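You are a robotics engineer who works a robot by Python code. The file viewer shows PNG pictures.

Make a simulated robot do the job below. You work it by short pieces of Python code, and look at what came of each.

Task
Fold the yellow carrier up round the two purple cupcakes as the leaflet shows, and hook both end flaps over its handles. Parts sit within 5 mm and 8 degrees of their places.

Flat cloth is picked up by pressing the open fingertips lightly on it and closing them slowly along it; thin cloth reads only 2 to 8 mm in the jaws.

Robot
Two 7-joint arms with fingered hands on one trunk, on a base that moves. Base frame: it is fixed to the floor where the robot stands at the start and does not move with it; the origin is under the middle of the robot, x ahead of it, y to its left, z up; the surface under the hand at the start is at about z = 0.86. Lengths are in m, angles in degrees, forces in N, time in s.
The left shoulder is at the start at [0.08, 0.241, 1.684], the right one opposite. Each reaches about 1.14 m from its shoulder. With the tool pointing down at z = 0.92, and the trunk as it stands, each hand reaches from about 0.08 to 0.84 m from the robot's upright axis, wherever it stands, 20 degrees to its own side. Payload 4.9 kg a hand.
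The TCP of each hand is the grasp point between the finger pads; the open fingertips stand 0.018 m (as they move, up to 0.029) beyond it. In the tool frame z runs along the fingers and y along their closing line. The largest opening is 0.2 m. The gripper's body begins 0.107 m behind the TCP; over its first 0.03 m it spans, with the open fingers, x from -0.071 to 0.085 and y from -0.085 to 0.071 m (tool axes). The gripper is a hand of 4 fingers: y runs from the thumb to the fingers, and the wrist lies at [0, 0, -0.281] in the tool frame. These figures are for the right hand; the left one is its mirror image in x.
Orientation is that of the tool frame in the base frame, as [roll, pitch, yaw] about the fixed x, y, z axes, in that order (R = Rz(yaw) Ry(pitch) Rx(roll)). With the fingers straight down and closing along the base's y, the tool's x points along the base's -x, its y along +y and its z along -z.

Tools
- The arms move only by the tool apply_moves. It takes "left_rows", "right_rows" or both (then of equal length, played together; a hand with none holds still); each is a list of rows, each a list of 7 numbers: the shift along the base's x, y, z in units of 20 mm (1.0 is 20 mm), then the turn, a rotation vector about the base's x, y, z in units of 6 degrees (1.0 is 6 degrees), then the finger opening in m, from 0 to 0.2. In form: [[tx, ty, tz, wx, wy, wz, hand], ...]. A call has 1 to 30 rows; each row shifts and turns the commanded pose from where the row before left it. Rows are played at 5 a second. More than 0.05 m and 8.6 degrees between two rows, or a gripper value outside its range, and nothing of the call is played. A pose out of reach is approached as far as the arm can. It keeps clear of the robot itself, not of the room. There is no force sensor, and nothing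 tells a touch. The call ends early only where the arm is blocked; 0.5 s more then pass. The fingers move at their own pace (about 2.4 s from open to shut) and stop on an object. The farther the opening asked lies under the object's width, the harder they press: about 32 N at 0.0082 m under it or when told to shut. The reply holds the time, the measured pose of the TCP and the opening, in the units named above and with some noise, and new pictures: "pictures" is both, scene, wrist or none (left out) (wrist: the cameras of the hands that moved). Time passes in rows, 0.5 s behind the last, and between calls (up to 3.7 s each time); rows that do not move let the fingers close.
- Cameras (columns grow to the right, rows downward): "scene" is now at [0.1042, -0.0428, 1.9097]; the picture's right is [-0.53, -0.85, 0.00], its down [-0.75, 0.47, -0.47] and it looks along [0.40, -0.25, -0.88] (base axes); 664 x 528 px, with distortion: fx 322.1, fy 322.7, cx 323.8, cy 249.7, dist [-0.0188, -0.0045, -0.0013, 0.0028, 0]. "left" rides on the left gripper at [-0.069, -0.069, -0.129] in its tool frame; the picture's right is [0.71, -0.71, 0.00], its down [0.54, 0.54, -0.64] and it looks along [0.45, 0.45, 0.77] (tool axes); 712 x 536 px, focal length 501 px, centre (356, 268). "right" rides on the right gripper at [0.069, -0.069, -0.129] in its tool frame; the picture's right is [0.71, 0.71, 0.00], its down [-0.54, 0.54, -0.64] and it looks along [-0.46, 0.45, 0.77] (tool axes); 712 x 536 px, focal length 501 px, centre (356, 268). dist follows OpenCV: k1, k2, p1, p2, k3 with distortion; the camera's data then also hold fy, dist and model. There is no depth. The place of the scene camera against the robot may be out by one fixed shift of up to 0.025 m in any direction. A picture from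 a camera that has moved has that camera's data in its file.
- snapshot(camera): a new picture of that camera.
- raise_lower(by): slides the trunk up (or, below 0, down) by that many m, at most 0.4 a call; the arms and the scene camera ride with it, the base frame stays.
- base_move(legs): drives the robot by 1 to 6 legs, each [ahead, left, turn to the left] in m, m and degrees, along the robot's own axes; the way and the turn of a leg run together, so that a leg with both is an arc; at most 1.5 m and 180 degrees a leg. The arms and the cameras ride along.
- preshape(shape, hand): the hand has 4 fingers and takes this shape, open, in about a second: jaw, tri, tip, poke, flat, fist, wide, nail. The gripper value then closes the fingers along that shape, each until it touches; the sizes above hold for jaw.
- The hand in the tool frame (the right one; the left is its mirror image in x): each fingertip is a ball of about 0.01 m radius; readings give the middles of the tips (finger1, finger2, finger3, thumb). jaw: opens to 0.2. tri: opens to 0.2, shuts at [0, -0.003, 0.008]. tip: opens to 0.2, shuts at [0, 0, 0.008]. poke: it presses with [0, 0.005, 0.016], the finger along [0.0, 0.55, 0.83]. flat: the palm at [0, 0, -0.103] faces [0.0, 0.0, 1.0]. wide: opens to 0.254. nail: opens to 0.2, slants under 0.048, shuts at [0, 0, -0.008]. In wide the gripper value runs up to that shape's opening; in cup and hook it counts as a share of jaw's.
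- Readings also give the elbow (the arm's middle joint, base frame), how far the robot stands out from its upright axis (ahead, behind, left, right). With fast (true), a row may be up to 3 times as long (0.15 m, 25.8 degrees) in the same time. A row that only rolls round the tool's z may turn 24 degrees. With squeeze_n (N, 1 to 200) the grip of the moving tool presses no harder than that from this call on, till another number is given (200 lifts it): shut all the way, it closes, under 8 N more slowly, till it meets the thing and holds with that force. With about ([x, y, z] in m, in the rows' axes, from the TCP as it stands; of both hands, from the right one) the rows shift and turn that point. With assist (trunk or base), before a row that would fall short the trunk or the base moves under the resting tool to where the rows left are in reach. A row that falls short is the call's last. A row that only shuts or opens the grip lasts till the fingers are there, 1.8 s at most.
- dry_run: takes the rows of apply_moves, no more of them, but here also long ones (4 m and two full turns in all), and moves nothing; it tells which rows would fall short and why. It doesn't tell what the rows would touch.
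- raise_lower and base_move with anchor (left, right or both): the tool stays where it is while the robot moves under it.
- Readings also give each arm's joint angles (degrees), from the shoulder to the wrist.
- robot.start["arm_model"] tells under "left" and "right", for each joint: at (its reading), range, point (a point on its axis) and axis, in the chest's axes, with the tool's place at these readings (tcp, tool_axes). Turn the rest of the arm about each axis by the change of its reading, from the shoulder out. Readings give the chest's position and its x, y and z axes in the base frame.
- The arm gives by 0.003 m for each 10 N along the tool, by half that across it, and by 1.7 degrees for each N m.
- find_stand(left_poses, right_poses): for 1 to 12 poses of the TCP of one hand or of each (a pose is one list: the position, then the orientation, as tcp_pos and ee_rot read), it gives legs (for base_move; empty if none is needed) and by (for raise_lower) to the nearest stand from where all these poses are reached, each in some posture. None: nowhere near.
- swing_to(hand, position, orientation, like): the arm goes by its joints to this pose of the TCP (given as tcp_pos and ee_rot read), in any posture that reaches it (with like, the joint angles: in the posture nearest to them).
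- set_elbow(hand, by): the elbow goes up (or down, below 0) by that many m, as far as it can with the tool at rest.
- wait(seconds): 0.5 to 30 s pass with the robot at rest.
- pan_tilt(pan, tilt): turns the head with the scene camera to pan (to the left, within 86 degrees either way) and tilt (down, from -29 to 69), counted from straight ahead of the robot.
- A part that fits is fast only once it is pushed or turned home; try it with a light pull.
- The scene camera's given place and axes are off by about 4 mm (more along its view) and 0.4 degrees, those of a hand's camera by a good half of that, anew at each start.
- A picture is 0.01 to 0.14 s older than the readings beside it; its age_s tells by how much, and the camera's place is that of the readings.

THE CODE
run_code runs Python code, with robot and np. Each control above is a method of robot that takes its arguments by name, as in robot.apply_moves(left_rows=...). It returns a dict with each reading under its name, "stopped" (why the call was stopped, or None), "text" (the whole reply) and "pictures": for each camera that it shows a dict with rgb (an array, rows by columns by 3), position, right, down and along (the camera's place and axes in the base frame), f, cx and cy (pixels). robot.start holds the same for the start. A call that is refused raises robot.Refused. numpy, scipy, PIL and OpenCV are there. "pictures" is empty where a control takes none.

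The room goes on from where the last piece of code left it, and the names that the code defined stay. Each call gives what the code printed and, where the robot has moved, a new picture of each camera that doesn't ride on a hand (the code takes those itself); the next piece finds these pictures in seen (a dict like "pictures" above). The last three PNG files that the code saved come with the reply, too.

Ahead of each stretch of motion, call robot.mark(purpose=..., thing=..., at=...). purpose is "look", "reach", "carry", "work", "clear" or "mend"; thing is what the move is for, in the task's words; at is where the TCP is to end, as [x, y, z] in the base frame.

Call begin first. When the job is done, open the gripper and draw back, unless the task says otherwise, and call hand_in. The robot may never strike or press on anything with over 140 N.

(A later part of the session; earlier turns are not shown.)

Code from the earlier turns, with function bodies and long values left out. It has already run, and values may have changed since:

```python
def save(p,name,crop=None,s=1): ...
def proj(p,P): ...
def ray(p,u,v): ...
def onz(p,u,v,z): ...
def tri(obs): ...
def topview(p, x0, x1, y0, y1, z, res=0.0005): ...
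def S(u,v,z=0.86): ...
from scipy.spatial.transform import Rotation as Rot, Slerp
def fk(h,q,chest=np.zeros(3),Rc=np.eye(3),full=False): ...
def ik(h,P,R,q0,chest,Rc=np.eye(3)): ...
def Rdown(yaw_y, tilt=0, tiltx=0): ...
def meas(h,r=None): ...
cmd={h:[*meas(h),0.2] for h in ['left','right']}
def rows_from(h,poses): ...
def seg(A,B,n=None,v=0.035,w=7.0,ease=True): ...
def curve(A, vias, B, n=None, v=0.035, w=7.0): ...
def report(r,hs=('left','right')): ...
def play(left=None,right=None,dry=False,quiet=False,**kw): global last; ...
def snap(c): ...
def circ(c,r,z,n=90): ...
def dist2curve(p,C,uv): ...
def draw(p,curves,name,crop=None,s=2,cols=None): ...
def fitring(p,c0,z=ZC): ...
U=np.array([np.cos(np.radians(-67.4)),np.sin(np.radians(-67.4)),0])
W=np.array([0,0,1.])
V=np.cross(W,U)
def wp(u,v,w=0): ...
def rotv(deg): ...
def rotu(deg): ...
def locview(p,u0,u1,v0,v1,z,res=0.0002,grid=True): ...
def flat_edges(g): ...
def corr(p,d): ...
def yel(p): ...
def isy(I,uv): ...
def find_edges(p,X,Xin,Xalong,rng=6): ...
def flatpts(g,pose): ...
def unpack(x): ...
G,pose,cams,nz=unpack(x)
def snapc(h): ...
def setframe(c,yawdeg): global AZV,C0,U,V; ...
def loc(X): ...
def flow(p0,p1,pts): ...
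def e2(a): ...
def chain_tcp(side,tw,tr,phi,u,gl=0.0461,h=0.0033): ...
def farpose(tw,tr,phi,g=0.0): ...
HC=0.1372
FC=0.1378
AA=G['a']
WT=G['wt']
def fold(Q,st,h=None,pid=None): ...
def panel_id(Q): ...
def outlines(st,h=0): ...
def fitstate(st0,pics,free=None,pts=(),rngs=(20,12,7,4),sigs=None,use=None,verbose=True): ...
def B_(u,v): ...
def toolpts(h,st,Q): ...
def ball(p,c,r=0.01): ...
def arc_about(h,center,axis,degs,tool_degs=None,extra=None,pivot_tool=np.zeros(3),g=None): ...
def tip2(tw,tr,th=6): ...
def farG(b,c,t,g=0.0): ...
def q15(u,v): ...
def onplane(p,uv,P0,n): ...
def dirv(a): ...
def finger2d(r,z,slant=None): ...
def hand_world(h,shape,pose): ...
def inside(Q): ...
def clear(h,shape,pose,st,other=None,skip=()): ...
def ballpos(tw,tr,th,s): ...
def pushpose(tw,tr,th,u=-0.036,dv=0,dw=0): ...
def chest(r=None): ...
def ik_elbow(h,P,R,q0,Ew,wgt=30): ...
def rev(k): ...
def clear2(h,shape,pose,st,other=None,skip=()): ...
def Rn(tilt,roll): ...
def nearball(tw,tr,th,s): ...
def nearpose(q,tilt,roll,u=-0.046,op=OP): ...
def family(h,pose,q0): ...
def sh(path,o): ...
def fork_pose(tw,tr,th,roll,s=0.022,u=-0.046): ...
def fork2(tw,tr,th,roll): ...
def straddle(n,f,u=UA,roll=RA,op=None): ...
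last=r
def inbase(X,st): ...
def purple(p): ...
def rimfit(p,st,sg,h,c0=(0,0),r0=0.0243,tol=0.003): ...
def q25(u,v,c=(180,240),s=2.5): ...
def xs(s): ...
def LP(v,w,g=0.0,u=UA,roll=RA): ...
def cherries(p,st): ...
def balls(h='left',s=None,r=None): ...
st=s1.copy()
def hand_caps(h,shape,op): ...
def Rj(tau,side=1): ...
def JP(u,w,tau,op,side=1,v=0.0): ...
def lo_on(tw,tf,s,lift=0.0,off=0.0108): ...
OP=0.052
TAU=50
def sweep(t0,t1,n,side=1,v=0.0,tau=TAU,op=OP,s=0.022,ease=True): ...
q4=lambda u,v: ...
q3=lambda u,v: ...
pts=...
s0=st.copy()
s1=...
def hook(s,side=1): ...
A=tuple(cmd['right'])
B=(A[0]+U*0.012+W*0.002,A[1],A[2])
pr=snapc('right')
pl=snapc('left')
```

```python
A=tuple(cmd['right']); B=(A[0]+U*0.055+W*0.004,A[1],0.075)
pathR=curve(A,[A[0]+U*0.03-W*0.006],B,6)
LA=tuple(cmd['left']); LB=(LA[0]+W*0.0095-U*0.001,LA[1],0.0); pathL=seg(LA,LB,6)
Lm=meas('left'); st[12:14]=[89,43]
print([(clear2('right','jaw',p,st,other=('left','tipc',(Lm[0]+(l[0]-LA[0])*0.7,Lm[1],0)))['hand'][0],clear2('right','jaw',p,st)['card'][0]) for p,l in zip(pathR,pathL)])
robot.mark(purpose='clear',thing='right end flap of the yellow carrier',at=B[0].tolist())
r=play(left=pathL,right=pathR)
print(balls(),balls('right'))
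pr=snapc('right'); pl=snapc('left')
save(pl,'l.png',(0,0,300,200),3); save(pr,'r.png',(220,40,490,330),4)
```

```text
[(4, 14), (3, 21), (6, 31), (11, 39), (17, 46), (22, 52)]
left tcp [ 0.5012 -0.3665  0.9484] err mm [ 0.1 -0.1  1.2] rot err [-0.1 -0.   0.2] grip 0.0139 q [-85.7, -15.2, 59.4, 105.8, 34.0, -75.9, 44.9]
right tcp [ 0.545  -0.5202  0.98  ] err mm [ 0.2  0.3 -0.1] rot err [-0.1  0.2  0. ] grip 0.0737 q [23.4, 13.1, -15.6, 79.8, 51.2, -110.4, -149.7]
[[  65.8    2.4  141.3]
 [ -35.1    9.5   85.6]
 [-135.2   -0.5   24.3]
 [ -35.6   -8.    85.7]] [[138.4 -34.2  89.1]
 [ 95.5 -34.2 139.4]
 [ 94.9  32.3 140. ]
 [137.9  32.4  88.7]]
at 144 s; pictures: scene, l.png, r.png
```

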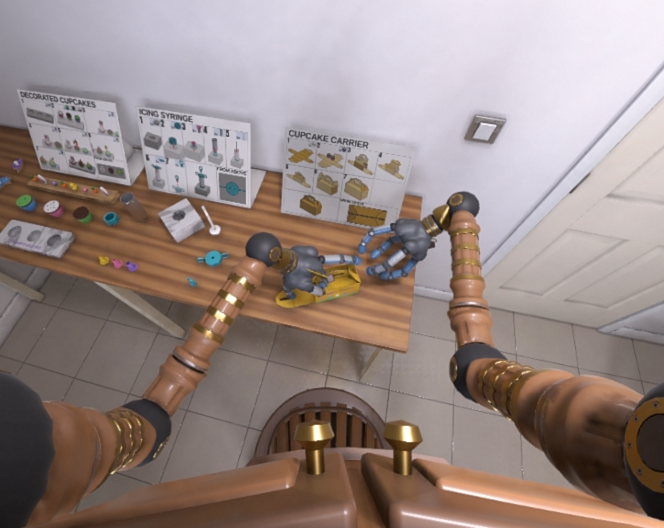

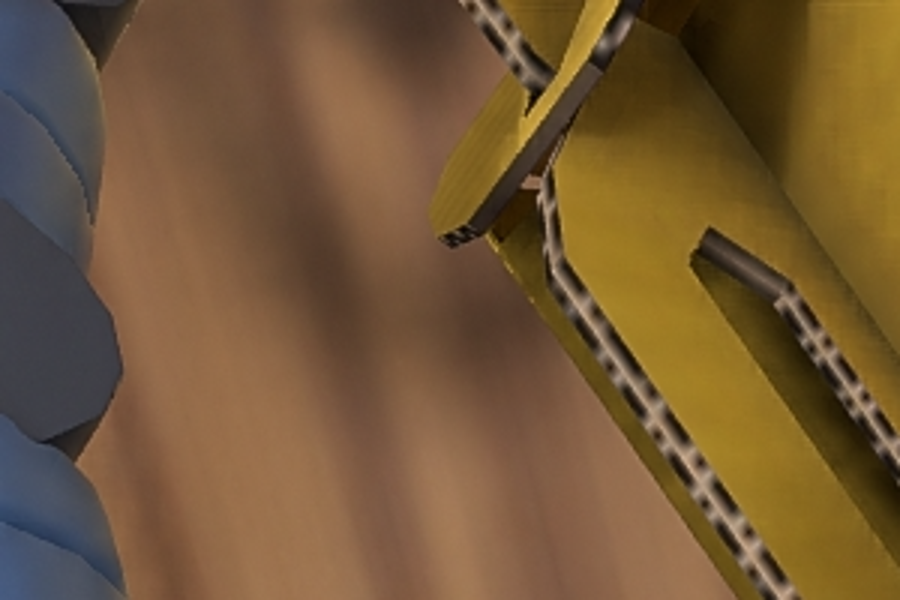

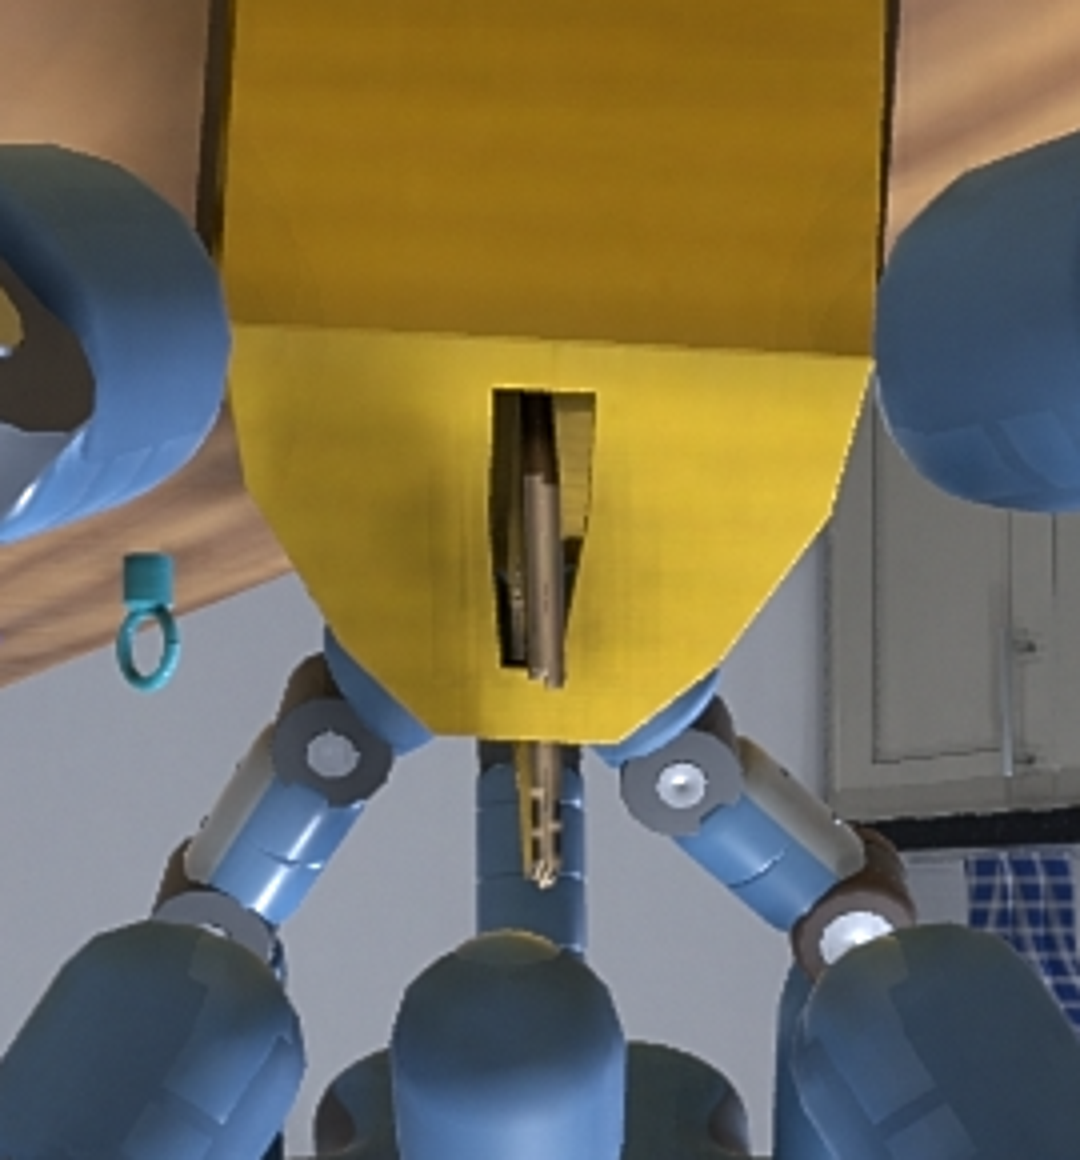

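```python
pr=snapc('right'); pl=snapc('left'); ps=snap('scene')
pts=[(pr,(G['s1u'],G['s1v']),q4(493,390)),(pr,(G['s1u'],-G['s1v']),q4(597,394)),(pr,(G['s3u'],G['s3v']),q4(501,664)),(pr,(G['f3u'],G['f3v']),q4(430,734)),(pr,(G['f3u'],-G['f3v']),q4(618,742)),(pr,(FC,G['ew']),q4(231,323)),(pr,(FC,-G['ew']),q4(871,359)),(pr,(G['f1u'],G['f1v']),q4(245,483)),(pr,(G['f1u'],-G['f1v']),q4(830,513)),
     (pl,(G['f3u'],G['f3v']),q3(474,230)),(pl,(G['f3u'],-G['f3v']),q3(594,68)),(pl,(G['h1u'],-G['h1v']),q3(550,195)),(pl,(G['h2u'],-G['h2v']),q3(564,280)),(pl,(G['o1u'],-G['o1v']),q3(790,289)),(pl,(AA,WT),q3(491,237)),(pr,(G['e2u'],-G['e2v']),q4(556,686)),(pr,(G['e2u'],G['e2v']),q4(537,678)),(pr,(G['e1u'],-G['e1v']),q4(551,482)),(pr,(G['e1u'],G['e1v']),q4(534,474))]
s0=st.copy(); s0[6:14]=[90,90,-90,90,90,-90,90,38]; s0[2]+=0.002; s0[4]=-3
s1=fitstate(s0,[pl,pr],free=['x','y','z','yaw','roll','pitch','Fw','Fr','Fh','Nw','Nr','Nh','Rw','Rf'],pts=pts,rngs=(1,2,2),sigs={'z':0.003,'Fw':2,'Nw':2,'Fr':3,'Nr':3,'Fh':3,'Nh':3})
draw(pl,outlines(s1),'l.png',None,1.5); draw(pr,outlines(s1),'r.png',(220,0,490,330),3); print(loc(s1[:3])); xs(s1); hook(s1)
for nm,px in (('disc',(213,258)),('disc r',(228,254)),('nozzle',(193,283)),('white',(214,229)),('block',(182,222))): print(nm,np.round(loc(onz(ps,*px,0.865)),3))
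print(robot.start['arm_model']['left']['range'],robot.start['arm_model']['right']['range'])
```

```text
{'x': 0.501, 'y': -0.3947, 'z': 0.8647, 'yaw': -72.9, 'roll': -3.9, 'pitch': 4.3, 'Fw': 87.1, 'Fr': 96.8, 'Fh': -83.3, 'Nw': 91.4, 'Nr': 91.2, 'Nh': -96.2, 'Rw': 90.0, 'Rf': 37.7, 'Lw': 0.0, 'Lf': 0.0} [43, 44] 0.46
[[0.3, -2.2], [-0.5, -1.6], [-0.2, 0.8], [1.2, 1.6], [-0.7, 2.5], [-0.0, -0.3], [-2.0, 0.9], [2.1, -1.3], [-1.5, 0.4], [2.2, -0.1], [-0.2, -1.9], [0.4, -1.8], [-1.1, -0.6], [4.7, 1.8], [-1.0, -4.4], [-1.7, -0.1], [1.1, -1.2], [-0.2, 2.3], [-3.5, 1.4]]
[-0.0102 -0.0078  0.0043]
far [[36.2, -0.7], [39.6, 65.9], [5.4, 63.5], [2.4, 79.2], [-4.9, 118.6]]
near [[-36.1, -0.7], [-34.5, 65.9], [-0.2, 64.3], [-1.2, 80.3], [-3.7, 120.2]]
hinge [70.2 66.9] slot lo [67.3 70.6] slot end [46.2 97.9] tip [ 39.8 106.2]
  barb [ 46.5 100. ] notch [44.3 94.5] h1 [ 31.  111.3]
  barb [ 46.5 101.4] notch [44.3 95.8] h1 [ 31.  112.8]
disc [-0.357  0.226  0.005]
disc r [-0.304  0.226  0.005]
nozzle [-0.433  0.15   0.005]
white [-0.338  0.345  0.005]
block [-0.449  0.411  0.005]
[[-107.0, 107.0], [-66.0, 124.0], [-147.0, 147.0], [2.0, 147.0], [-164.0, 164.0], [-115.0, 115.0], [-172.0, 172.0]] [[-107.0, 107.0], [-66.0, 124.0], [-147.0, 147.0], [2.0, 147.0], [-164.0, 164.0], [-115.0, 115.0], [-172.0, 172.0]]
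at 144 s; pictures: l.png, r.png
```

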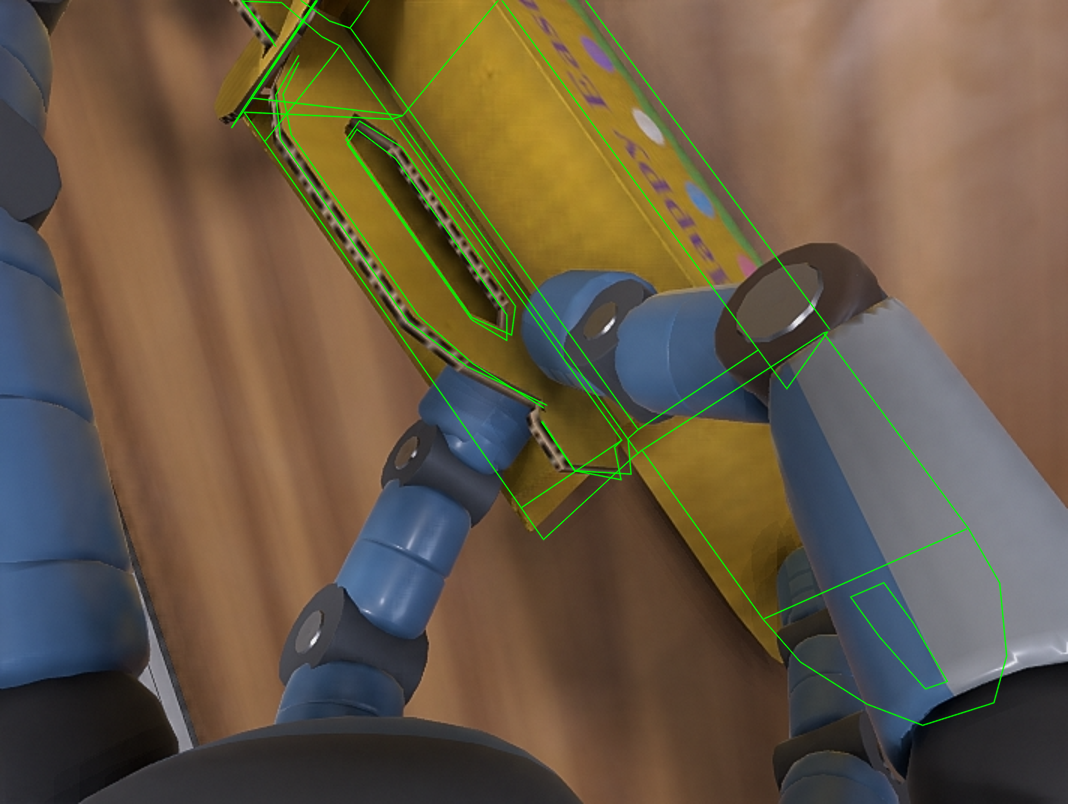

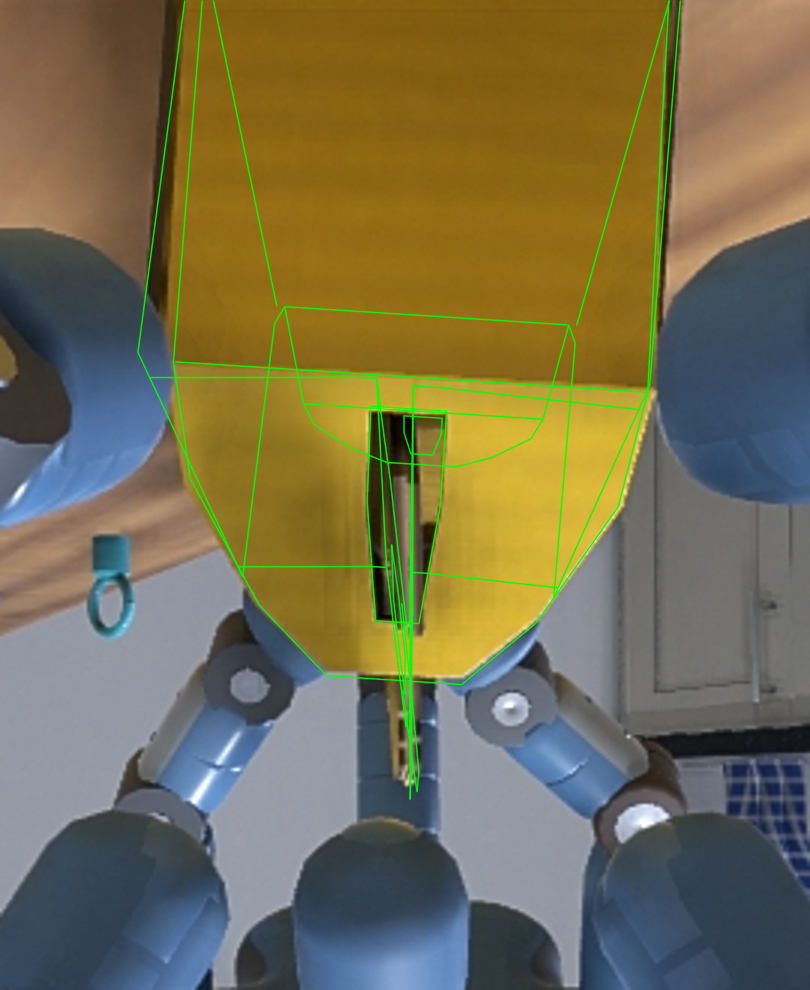

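```python
st[6:14]=[90,90,-90,90,90,-90,90,39]
def JPk(u,w,tau,op,side,k,v=0.0):
    P,R,g=JP(u,w,tau,op,side,v); return (P,R@Rot.from_euler('z',90*k,degrees=True).as_matrix(),g)
for k in range(4):
    p=JPk(0.199,0.0135,TAU,OP,-1,k); ang=np.degrees(np.linalg.norm(Rot.from_matrix(p[1]@cmd['left'][1].T).as_rotvec()))
    print(k,round(ang),'cam',np.round(loc(p[0]+p[1]@[-0.069,-0.069,-0.129]),3))
def TP(u,w,roll,g,v=0.0):   # right tip pinch, body to the right, y toward -v
    t=np.radians(roll); z=-np.sin(t)*U-np.cos(t)*W; y=-V; R=np.c_[np.cross(y,z),y,z]
    return (wp(u,v,w)-z*0.008,R,g)
p=TP(0.004,0.111,33,0.03); print(np.degrees(np.linalg.norm(Rot.from_matrix(p[1]@cmd['right'][1].T).as_rotvec())),clear2('right','tip',p,st),clear2('right','tipc',p,st,skip=(12,13,32,33)))
d=robot.dry_run(right_rows=rows_from('right',seg(tuple(cmd['right']),p,8))); print(d['text'])
```

```text
0 136 cam [-0.35   0.     0.046]
1 136 cam [-0.288  0.098  0.121]
2 49 cam [-0.225  0.     0.196]
3 49 cam [-0.288 -0.098  0.121]
47.94755477684148 {'card': (11, 13, 'Nhandle'), 'cup': 56, 'leaf': 169, 'table': (40, 3)} {'card': (15, 11, 'Nhandle'), 'cup': 40, 'leaf': 172, 'table': (41, 3)}
every row is in reach
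right fingertips at the last pose, as now bent (base frame): [[0.523, -0.442, 0.946], [0.466, -0.418, 0.972], [0.5, -0.367, 0.997], [0.556, -0.391, 0.972]]
at 144 s; pictures: scene
```

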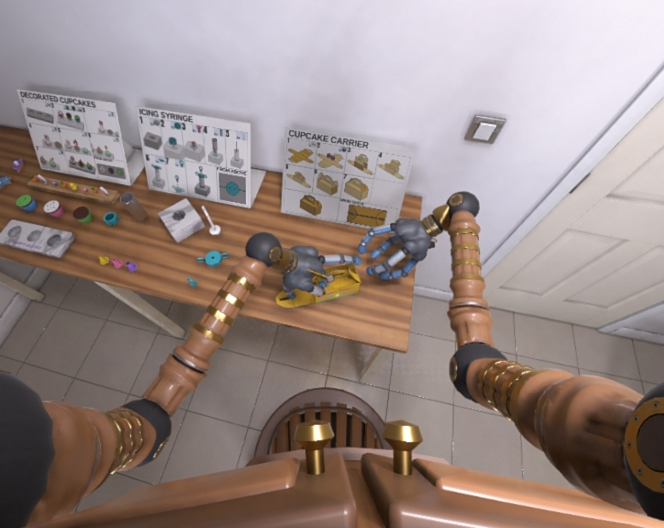

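```python
def sweepk(t0,t1,n,k,v=0.0,tau=TAU,op=OP,s=0.022):
    return [(p[0],p[1]@Rot.from_euler('z',90*k,degrees=True).as_matrix(),p[2]) for p in sweep(t0,t1,n,side=-1,v=v,tau=tau,op=op,s=s)]
for roll in (30,36):
    Rp=TP(0.004,0.108-0.004,roll,0.0); othR=('right','tipc',Rp)
    for k in (2,3):
        pa=sweepk(16,88,6,k); pa.append((pa[-1][0]+U*0.016,pa[-1][1],OP))
        print(roll,k,[clear2('left','jaw',p,st,other=othR)['hand'] for p in pa])
LA=tuple(cmd['left'])
for k in (2,3):
    p1=JPk(0.19,0.10,TAU,OP,-1,k); p2=JPk(0.199,0.0135,TAU,OP,-1,k); p3=JPk(0.157,0.0125,TAU,OP,-1,k)
    pa=[p1,p2,p3]+sweepk(16,88,4,k); pa.append((pa[-1][0]+U*0.016,pa[-1][1],OP))
    d=robot.dry_run(left_rows=rows_from('left',pa)); print(k,d['text'][:300])
    q=np.array(last['left_joint angles'])
    for p in pa:
        q,e=ik('left',p[0],p[1],q,np.array(last['chest position'])); print('  ',q.round(),round(e,1))
```

```text
30 2 [(60, 30, 23), (45, 31, 23), (29, 31, 23), (21, 31, 23), (23, 31, 22), (24, 31, 21), (24, 33, 12)]
30 3 [(60, 0, 23), (45, 1, 23), (29, 1, 23), (21, 1, 23), (23, 1, 22), (24, 1, 21), (24, 3, 12)]
36 2 [(69, 30, 23), (54, 31, 23), (37, 31, 23), (25, 31, 23), (24, 31, 23), (26, 31, 21), (25, 30, 21)]
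36 3 [(69, 0, 23), (54, 1, 23), (37, 1, 23), (25, 1, 23), (24, 1, 23), (26, 1, 21), (25, 0, 21)]
2 every row is in reach
left fingertips at the last pose, as now bent (base frame): [[0.59, -0.381, 1.035], [0.501, -0.347, 0.97], [0.402, -0.328, 0.909], [0.491, -0.358, 0.979]]
   [-57. -28.  51. 108.  68. -70.  63.] 0.0
   [-58. -25.  50.  95.  70. -65.  52.] 0.0
   [-59. -22.  48.  95.  67. -63.  55.] 0.0
   [-59. -23.  48.  99.  66. -64.  59.] 0.0
   [-59. -23.  47. 103.  63. -66.  64.] 0.0
   [-60. -21.  47. 105.  60. -66.  67.] 0.0
   [-61. -19.  46. 105.  58. -66.  70.] 0.0
   [-62. -17.  46. 105.  56. -66.  70.] 0.0
3 every row is in reach
left fingertips at the last pose, as now bent (base frame): [[0.433, -0.428, 1.035], [0.501, -0.354, 0.979], [0.559, -0.28, 0.909], [0.488, -0.35, 0.969]]
   [-67. -33.  52. 108.  72. -62. -24.] 0.0
   [-67. -30.  51.  95.  75. -58. -36.] 0.0
   [-68. -27.  51.  95.  71. -57. -32.] 0.0
   [-68. -28.  51.  99.  69. -58. -28.] 0.0
   [-69. -27.  51. 103.  66. -60. -23.] 0.0
   [-70. -25.  51. 105.  63. -61. -19.] 0.0
   [-71. -23.  51. 105.  60. -61. -17.] 0.0
   [-72. -22.  52. 105.  59. -61. -16.] 0.0
at 144 s; pictures: scene
```

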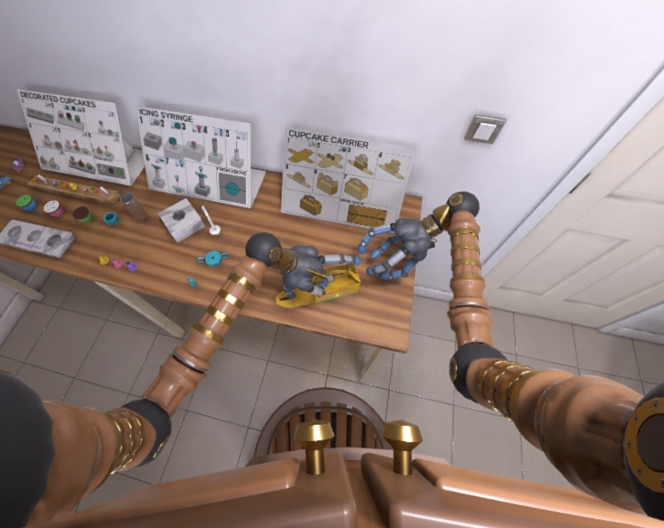

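```python
LA=tuple(cmd['left']); LB=(LA[0]-W*0.003,LA[1],0.0); LC=(LA[0]-W*0.001,LA[1],0.04)
robot.mark(purpose='clear',thing='handles of the yellow carrier',at=LC[0].tolist())
r=play(left=seg(LA,LB,2)+[(LB[0],LB[1],0.04),LC,LC])
print(balls(),balls('right'))
pr=snapc('right'); pl=snapc('left')
save(pl,'l.png',None,1.5); save(pr,'r.png',(220,0,490,330),3)
```

```text
left tcp [ 0.5012 -0.3666  0.9476] err mm [ 0.1 -0.2  1.4] rot err [-0.1  0.1  0.2] grip 0.0394 q [-86.7, -15.6, 60.0, 105.6, 34.4, -75.4, 45.3]
[[  82.6    2.7  170.8]
 [ -33.3   29.7   80.7]
 [-170.6   -1.6   25.4]
 [ -33.   -29.2   80.8]] [[138.1 -34.   89. ]
 [ 95.1 -34.  139.2]
 [ 94.4  32.5 139.8]
 [137.4  32.6  88.7]]
at 146 s; pictures: scene, l.png, r.png
```

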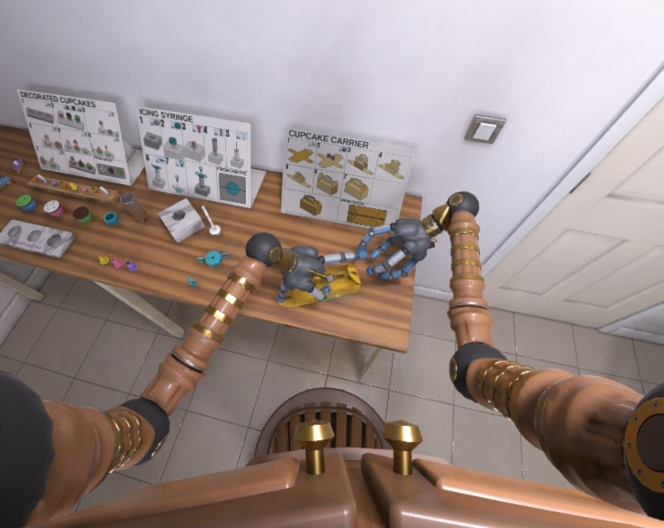

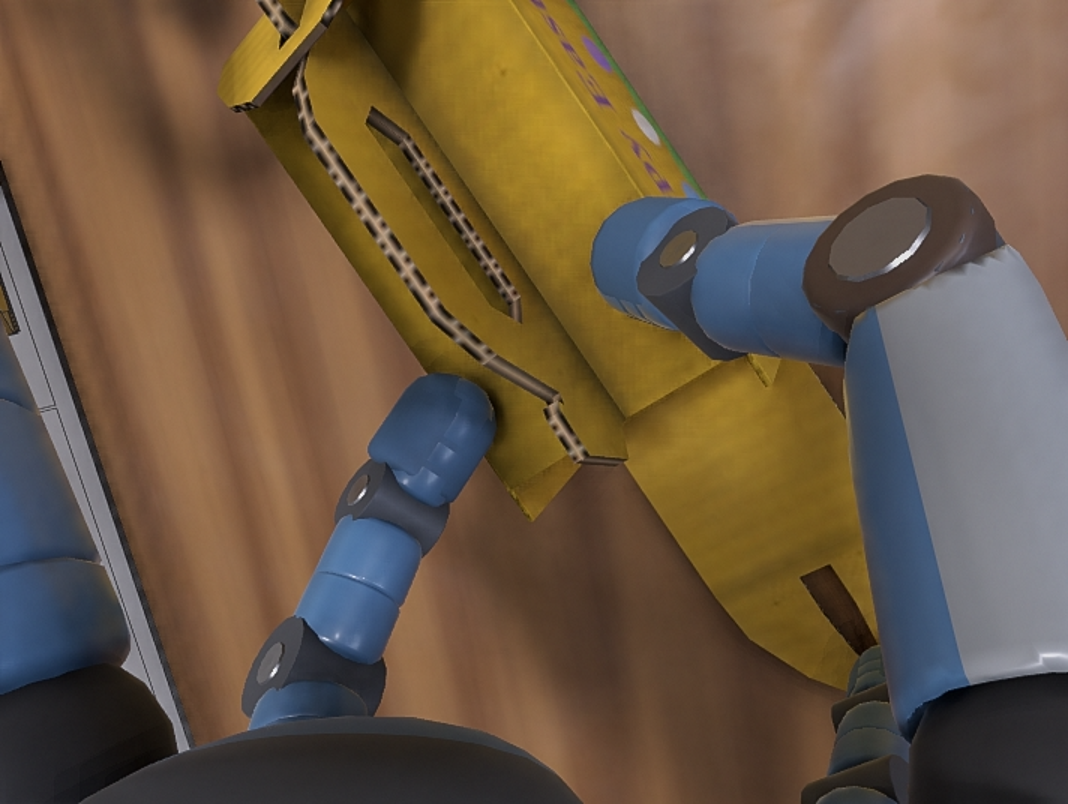

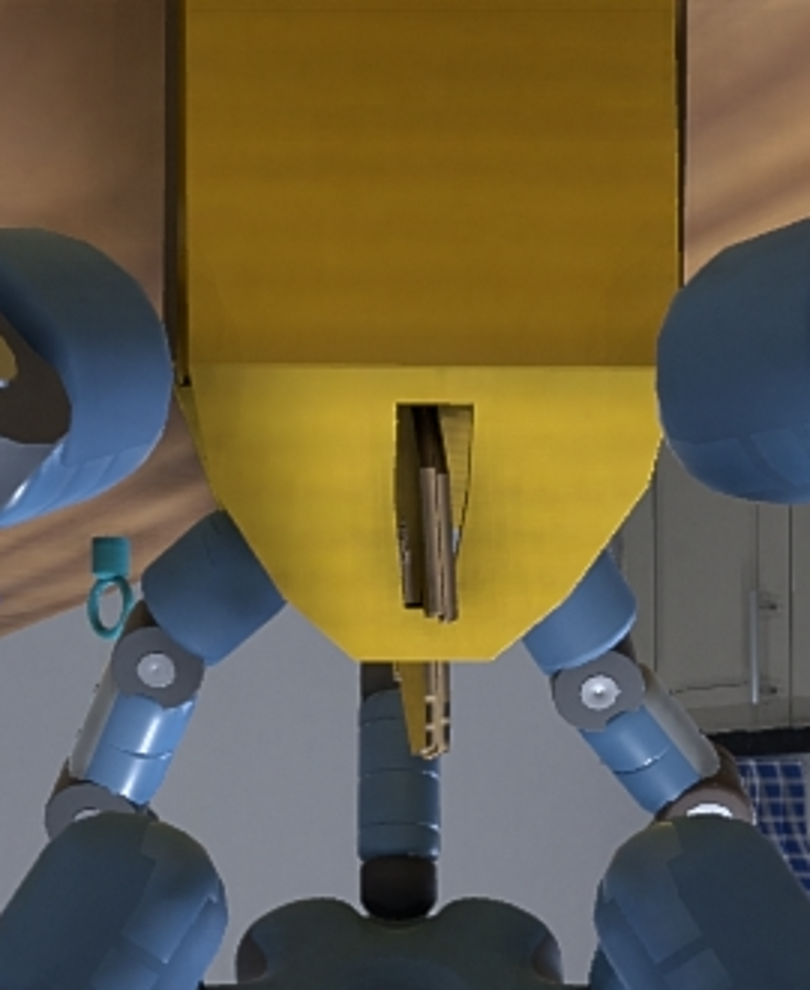

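```python
pr=snapc('right'); pl=snapc('left')
q3r=lambda u,v:q25(u,v,(220,0),3)
pts=[(pr,(G['s1u'],G['s1v']),q3r(396,404)),(pr,(G['s1u'],-G['s1v']),q3r(474,404)),(pr,(G['f3u'],G['f3v']),q3r(357,658)),(pr,(G['f3u'],-G['f3v']),q3r(496,658)),(pr,(FC,G['ew']),q3r(190,364)),(pr,(G['f2u'],G['f2v']),q3r(285,600)),
     (pl,(G['f3u'],G['f3v']),q15(256,104)),(pl,(G['f3u'],-G['f3v']),q15(322,19)),(pl,(-G['nu'],-G['nv']),q15(561,401)),(pl,(-G['e2u'],-G['e2v']),q15(586,458)),(pl,(-G['e1u'],-G['e1v']),q15(626,460)),(pl,(-G['ru'],-HC),q15(626,418)),(pl,(-AA,WT),q15(531,518)),(pl,(-AA,-WT),q15(767,386)),(pl,(-G['s1u'],G['s1v']),q15(801,577)),(pl,(-G['s1u'],-G['s1v']),q15(831,565)),(pl,(-G['ru'],WT),q15(511,489)),
     (pr,(G['e2u'],-G['e2v']),q3r(451,620)),(pr,(G['e2u'],G['e2v']),q3r(433,616)),(pr,(G['e1u'],-G['e1v']),q3r(443,474)),(pr,(G['e1u'],G['e1v']),q3r(428,468))]
s0=st.copy()
s1=fitstate(s0,[pl,pr],free=['x','y','z','yaw','Fw','Fr','Fh','Nw','Nr','Nh','Rw','Rf'],pts=pts,rngs=(1,2,3),sigs={'z':0.001,'Fw':3,'Nw':3,'Fr':4,'Nr':4,'Fh':4,'Nh':4})
draw(pl,outlines(s1),'l.png',None,1.5); draw(pr,outlines(s1),'r.png',(220,0,490,330),3); print(loc(s1[:3])); xs(s1); hook(s1)
s2=fitstate(s1,[pl],free=['x','y','yaw','Fw','Fr','Fh','Nw','Nr','Nh','Rw','Rf'],pts=[p for p in pts if p[0] is pl],rngs=(2,3),sigs={'Fw':3,'Nw':3,'Fr':4,'Nr':4,'Fh':4,'Nh':4,'Rw':2})
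```

```text
{'x': 0.5089, 'y': -0.4018, 'z': 0.8605, 'yaw': -76.6, 'roll': 0.0, 'pitch': 0.0, 'Fw': 90.0, 'Fr': 98.3, 'Fh': -93.1, 'Nw': 91.9, 'Nr': 94.3, 'Nh': -101.4, 'Rw': 88.2, 'Rf': 44.5, 'Lw': 0.0, 'Lf': 0.0} [176, 104] 0.48
[[-0.2, 0.1], [-0.2, 0.5], [-1.6, 0.3], [-2.9, 0.5], [-0.2, 2.1], [-0.7, -0.8], [0.1, -2.3], [1.4, 2.0], [-3.5, -4.2], [-0.3, -0.1], [-0.1, 0.8], [-0.8, 0.6], [1.5, 0.9], [0.7, 1.3], [-1.8, -0.9], [-1.1, -1.6], [0.7, -0.5], [0.1, 1.0], [1.2, -0.4], [0.2, 1.1], [0.1, 0.3]]
[-0.0012 -0.0023  0.0001]
far [[36.2, -0.7], [36.2, 65.9], [2.3, 61.0], [0.8, 76.9], [-2.8, 116.8]]
near [[-36.2, -0.7], [-34.0, 65.9], [0.1, 62.2], [-1.4, 78.1], [-5.0, 118.0]]
hinge [72.2 66.9] slot lo [69.1 70.3] slot end [45.6 95.7] tip [ 38.5 103.4]
  barb [46.5 98. ] notch [44.3 92.4] h1 [ 31.  109.4]
  barb [46.5 99.1] notch [44.3 93.6] h1 [ 31.  110.6]
{'x': 0.5093, 'y': -0.4016, 'z': 0.8605, 'yaw': -76.4, 'roll': 0.0, 'pitch': 0.0, 'Fw': 89.8, 'Fr': 97.4, 'Fh': -89.7, 'Nw': 91.6, 'Nr': 94.1, 'Nh': -101.2, 'Rw': 88.5, 'Rf': 43.8, 'Lw': 0.0, 'Lf': 0.0} [182] 0.26
[[-1.2, -0.6], [-0.1, 3.6], [-3.3, -4.2], [0.2, -0.1], [0.2, 1.0], [-0.9, 0.8], [0.9, 1.7], [0.9, 0.9], [-1.7, -0.8], [-1.0, -1.6], [-0.0, 0.4]]
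at 146 s; pictures: l.png, r.png
```

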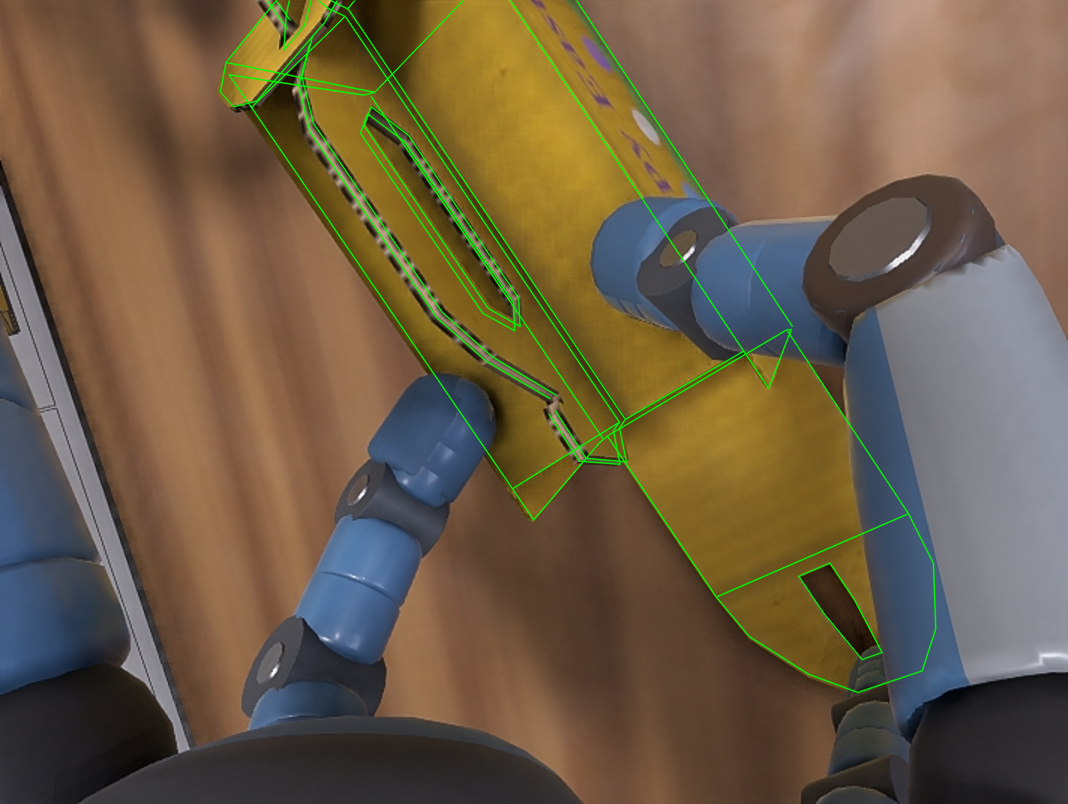

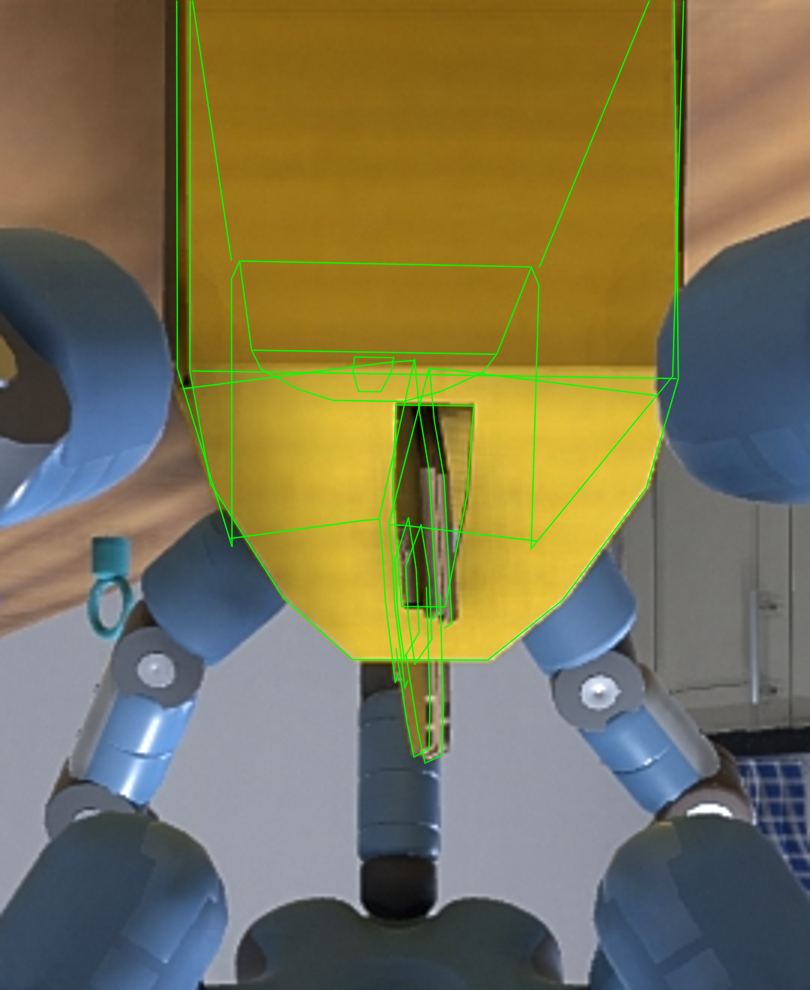

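```python
st=s1.copy(); setframe(np.array([0.5090,-0.4017,0.8604]),-76.5)
LA=tuple(cmd['left']); LB=JPk(0.205,0.085,TAU,0.06,-1,3)
pathL=curve(LA,[LA[0]+W*0.035-U*0.03,LB[0]+W*0.02+U*0.05],LB,11)
RG=TP(0.002,0.104,33,0.0,v=-0.003); RPre=(RG[0]-RG[1][:,2]*0.058,RG[1],0.075)
RA_=tuple(cmd['right']); pathR=[RA_]*2+curve(RA_,[RA_[0]+W*0.04-U*0.01],RPre,9)
for l,r_ in zip(pathL,pathR):
    a=clear2('left','tip',l,st,other=('right','jaw',r_)); b=clear2('right','jaw',r_,st); print(np.round(loc(l[0]),3),a['card'],a['table'],a['hand'],'|',b['card'],b['leaf'])
for g in (0.06,0.13,0.2): print(g,clear2('left','jaw',(LB[0],LB[1],g),st),clear2('right','jaw',(RPre[0],RPre[1],g),st)['card'])
print(clear2('right','tip',(RPre[0],RPre[1],0.2),st,other=('left','jaw',(LB[0],LB[1],0.2))))
play(left=pathL,right=pathR,dry=True)
```

```text
[-0.044  0.001  0.093] (9, 33, 'Nroof') (20, 23) (32, 3, 12) | (52, 13, 'Nhandle') 127
[-0.055  0.     0.101] (15, 33, 'Nroof') (25, 23) (40, 3, 11) | (52, 13, 'Nhandle') 127
[-0.068  0.     0.108] (18, 33, 'Nhandle') (29, 23) (51, 3, 11) | (56, 13, 'Nhandle') 132
[-0.084  0.     0.114] (27, 33, 'Nhandle') (32, 23) (65, 3, 11) | (59, 33, 'Rflap') 140
[-0.102  0.     0.119] (41, 13, 'Fhandle') (34, 23) (80, 3, 11) | (58, 33, 'Rflap') 149
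[-0.12   0.     0.121] (53, 13, 'Fhandle') (36, 23) (96, 3, 11) | (55, 3, 'Nhandle') 161
[-0.138  0.     0.122] (66, 13, 'Fhandle') (37, 23) (112, 3, 11) | (47, 3, 'Nhandle') 159
[-0.155  0.     0.121] (78, 13, 'Fhandle') (36, 23) (120, 3, 21) | (38, 3, 'Nhandle') 167
[-0.17   0.     0.119] (85, 33, 'Lflap') (36, 23) (128, 3, 21) | (30, 3, 'Nhandle') 175
[-0.183  0.     0.115] (81, 33, 'Lflap') (34, 23) (135, 3, 21) | (25, 3, 'Nhandle') 183
[-0.193  0.     0.112] (78, 33, 'Lflap') (32, 23) (141, 3, 21) | (21, 3, 'Nhandle') 189
0.06 {'card': (78, 23, 'Lflap'), 'cup': 139, 'leaf': 305, 'table': (76, 23)} (22, 3, 'Nhandle')
0.13 {'card': (74, 23, 'Lflap'), 'cup': 144, 'leaf': 283, 'table': (57, 23)} (29, 3, 'Nhandle')
0.2 {'card': (84, 23, 'Lflap'), 'cup': 157, 'leaf': 261, 'table': (38, 23)} (49, 3, 'Rflap')
{'card': (87, 3, 'Rwall'), 'cup': 116, 'leaf': 182, 'table': (82, 3), 'hand': (106, 23, 2)}
every row is in reach
left fingertips at the last pose, as now bent (base frame): [[0.376, -0.292, 1.06], [0.487, -0.228, 0.983], [0.545, -0.115, 0.902], [0.44, -0.211, 0.951]]
right fingertips at the last pose, as now bent (base frame): [[0.522, -0.472, 0.988], [0.467, -0.445, 1.013], [0.503, -0.396, 1.039], [0.558, -0.423, 1.013]]
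at 146 s; pictures: scene
```

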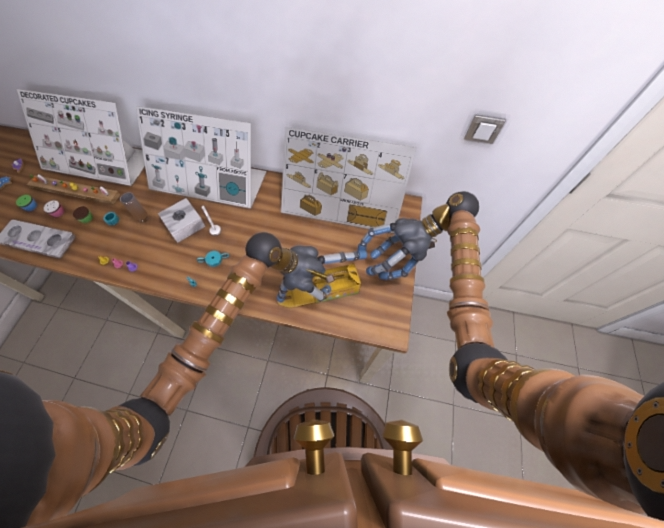

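```python
robot.mark(purpose='reach',thing='handles of the yellow carrier',at=RG[0].tolist())
r=play(left=pathL,right=pathR)
if not r['stopped']:
    r=robot.preshape(shape='tip',hand='right'); cmd['right'][2]=0.2
    robot.mark(purpose='reach',thing='left end flap of the yellow carrier',at=JPk(0.199,0.0135,TAU,OP,-1,3)[0].tolist())
    r=robot.preshape(shape='jaw',hand='left'); cmd['left'][2]=0.2; last=r; report(r)
pr=snapc('right'); pl=snapc('left')
draw(pl,outlines(st),'l.png',None,1.5); draw(pr,outlines(st),'r.png',None,1.5)
```

```text
left tcp [ 0.4626 -0.2134  0.9748] err mm [-1.4  0.7  2.6] rot err [-0.2 -0.  -0. ] grip 0.0596 q [-78.4, -41.3, 55.2, 104.6, 81.2, -54.6, -27.0]
right tcp [ 0.5143 -0.4386  1.0203] err mm [-0.6  0.7  0.5] rot err [ 0.1  0.1 -0.1] grip 0.0738 q [44.6, 8.2, -53.4, 102.2, 41.3, -105.7, -172.9]
left tcp [ 0.4627 -0.2133  0.9748] err mm [-1.3  0.8  2.6] rot err [-0.2 -0.1  0. ] grip 0.1933 q [-78.4, -41.3, 55.2, 104.6, 81.2, -54.6, -27.0]
right tcp [ 0.5143 -0.4385  1.0203] err mm [-0.6  0.8  0.5] rot err [ 0.1  0.1 -0.1] grip 0.199 q [44.6, 8.2, -53.4, 102.2, 41.3, -105.7, -172.9]
at 151 s; pictures: scene, l.png, r.png
```

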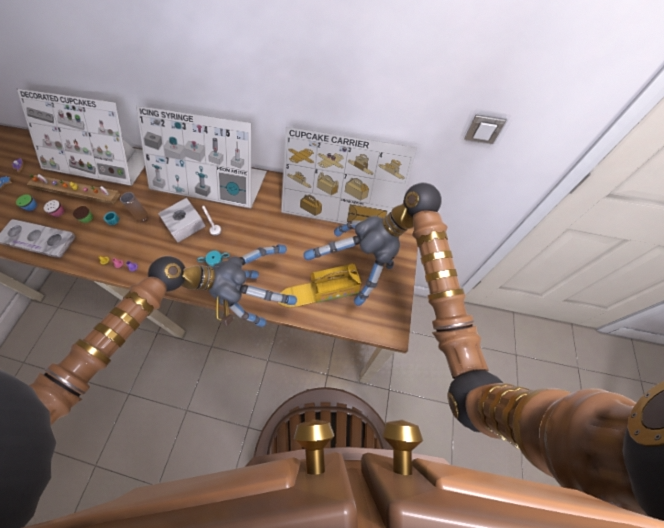

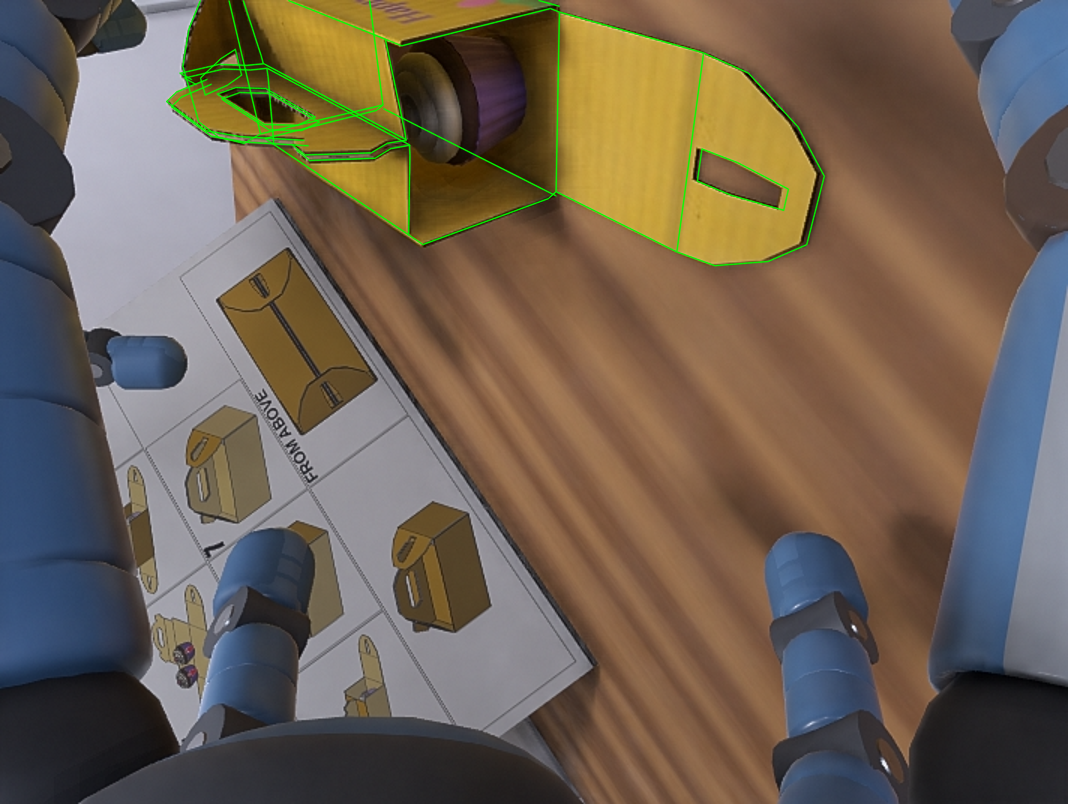

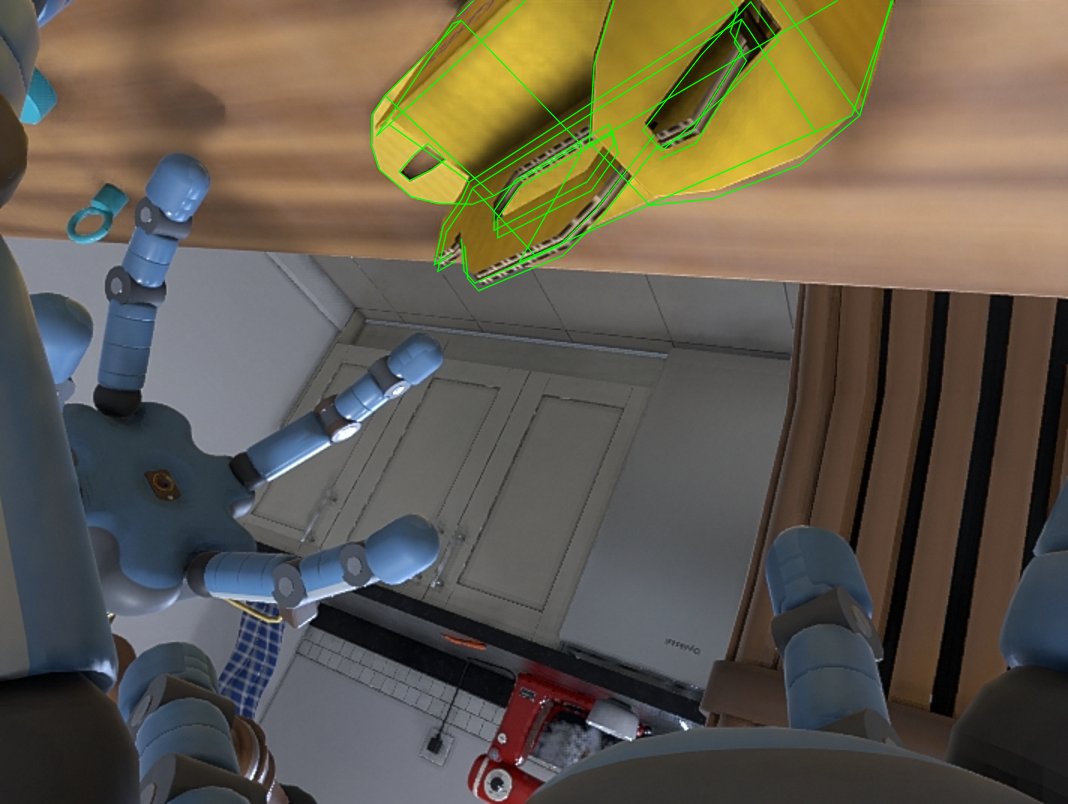

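```python
pr=snapc('right'); pl=snapc('left')
s1=fitstate(st,[pl,pr],free=['x','y','z','yaw','Fw','Fr','Fh','Nw','Nr','Nh','Rw','Rf','Lw','Lf'],rngs=(5,4,3),sigs={'z':0.001,'Fw':3,'Nw':3,'Fr':4,'Nr':4,'Fh':4,'Nh':4,'Rw':3,'Rf':3,'Lw':1,'Lf':1}); xs(s1); hook(s1)
sL=fitstate(s1,[pl],free=['x','y','yaw'],rngs=(4,3)); sR=fitstate(s1,[pr],free=['x','y','yaw'],rngs=(4,3))
def circ(s,cu,cv,r,h):
    a=np.linspace(0,2*np.pi,60); R=Rot.from_euler('ZXY',s[3:6],degrees=True).as_matrix(); return s[:3]+np.c_[cu+r*np.cos(a),cv+r*np.sin(a),np.full(60,h)]@R.T
cs=[circ(sL,-0.031-0.0028,0.0006,0.0248,0.0285),circ(sL,-0.031-0.0028,0.0006,0.018,0.0),circ(sL,-0.031,0,0.0248,0.0285)]
draw(pl,cs+outlines(sL),'l.png',(230,0,410,180),6,cols=[(255,0,0),(255,0,0),(0,128,255)]+[(0,255,0)]*500); save(pl,'l2.png',(230,0,410,180),6)
```

```text
{'x': 0.5102, 'y': -0.403, 'z': 0.8593, 'yaw': -76.2, 'roll': 0.0, 'pitch': 0.0, 'Fw': 89.7, 'Fr': 100.0, 'Fh': -94.3, 'Nw': 91.5, 'Nr': 94.1, 'Nh': -100.5, 'Rw': 88.6, 'Rf': 44.2, 'Lw': 0.7, 'Lf': 0.2} [286, 178] 0.24
far [[36.2, -0.7], [36.5, 65.9], [2.7, 60.2], [1.2, 76.1], [-2.5, 115.9]]
near [[-36.2, -0.7], [-34.4, 65.9], [-0.3, 62.6], [-1.7, 78.5], [-5.1, 118.4]]
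hinge [71.7 66.9] slot lo [68.6 70.3] slot end [45.1 95.6] tip [ 38.  103.3]
  barb [46.5 97.1] notch [44.3 91.6] h1 [ 31.  108.5]
  barb [46.5 99.5] notch [44.3 94. ] h1 [ 31. 111.]
{'x': 0.5101, 'y': -0.403, 'z': 0.8593, 'yaw': -76.3, 'roll': 0.0, 'pitch': 0.0, 'Fw': 89.7, 'Fr': 100.0, 'Fh': -94.3, 'Nw': 91.5, 'Nr': 94.1, 'Nh': -100.5, 'Rw': 88.6, 'Rf': 44.2, 'Lw': 0.7, 'Lf': 0.2} [284] 0.24
{'x': 0.5102, 'y': -0.403, 'z': 0.8593, 'yaw': -76.2, 'roll': 0.0, 'pitch': 0.0, 'Fw': 89.7, 'Fr': 100.0, 'Fh': -94.3, 'Nw': 91.5, 'Nr': 94.1, 'Nh': -100.5, 'Rw': 88.6, 'Rf': 44.2, 'Lw': 0.7, 'Lf': 0.2} [178] 0.24
at 151 s; pictures: l.png, l2.png
```

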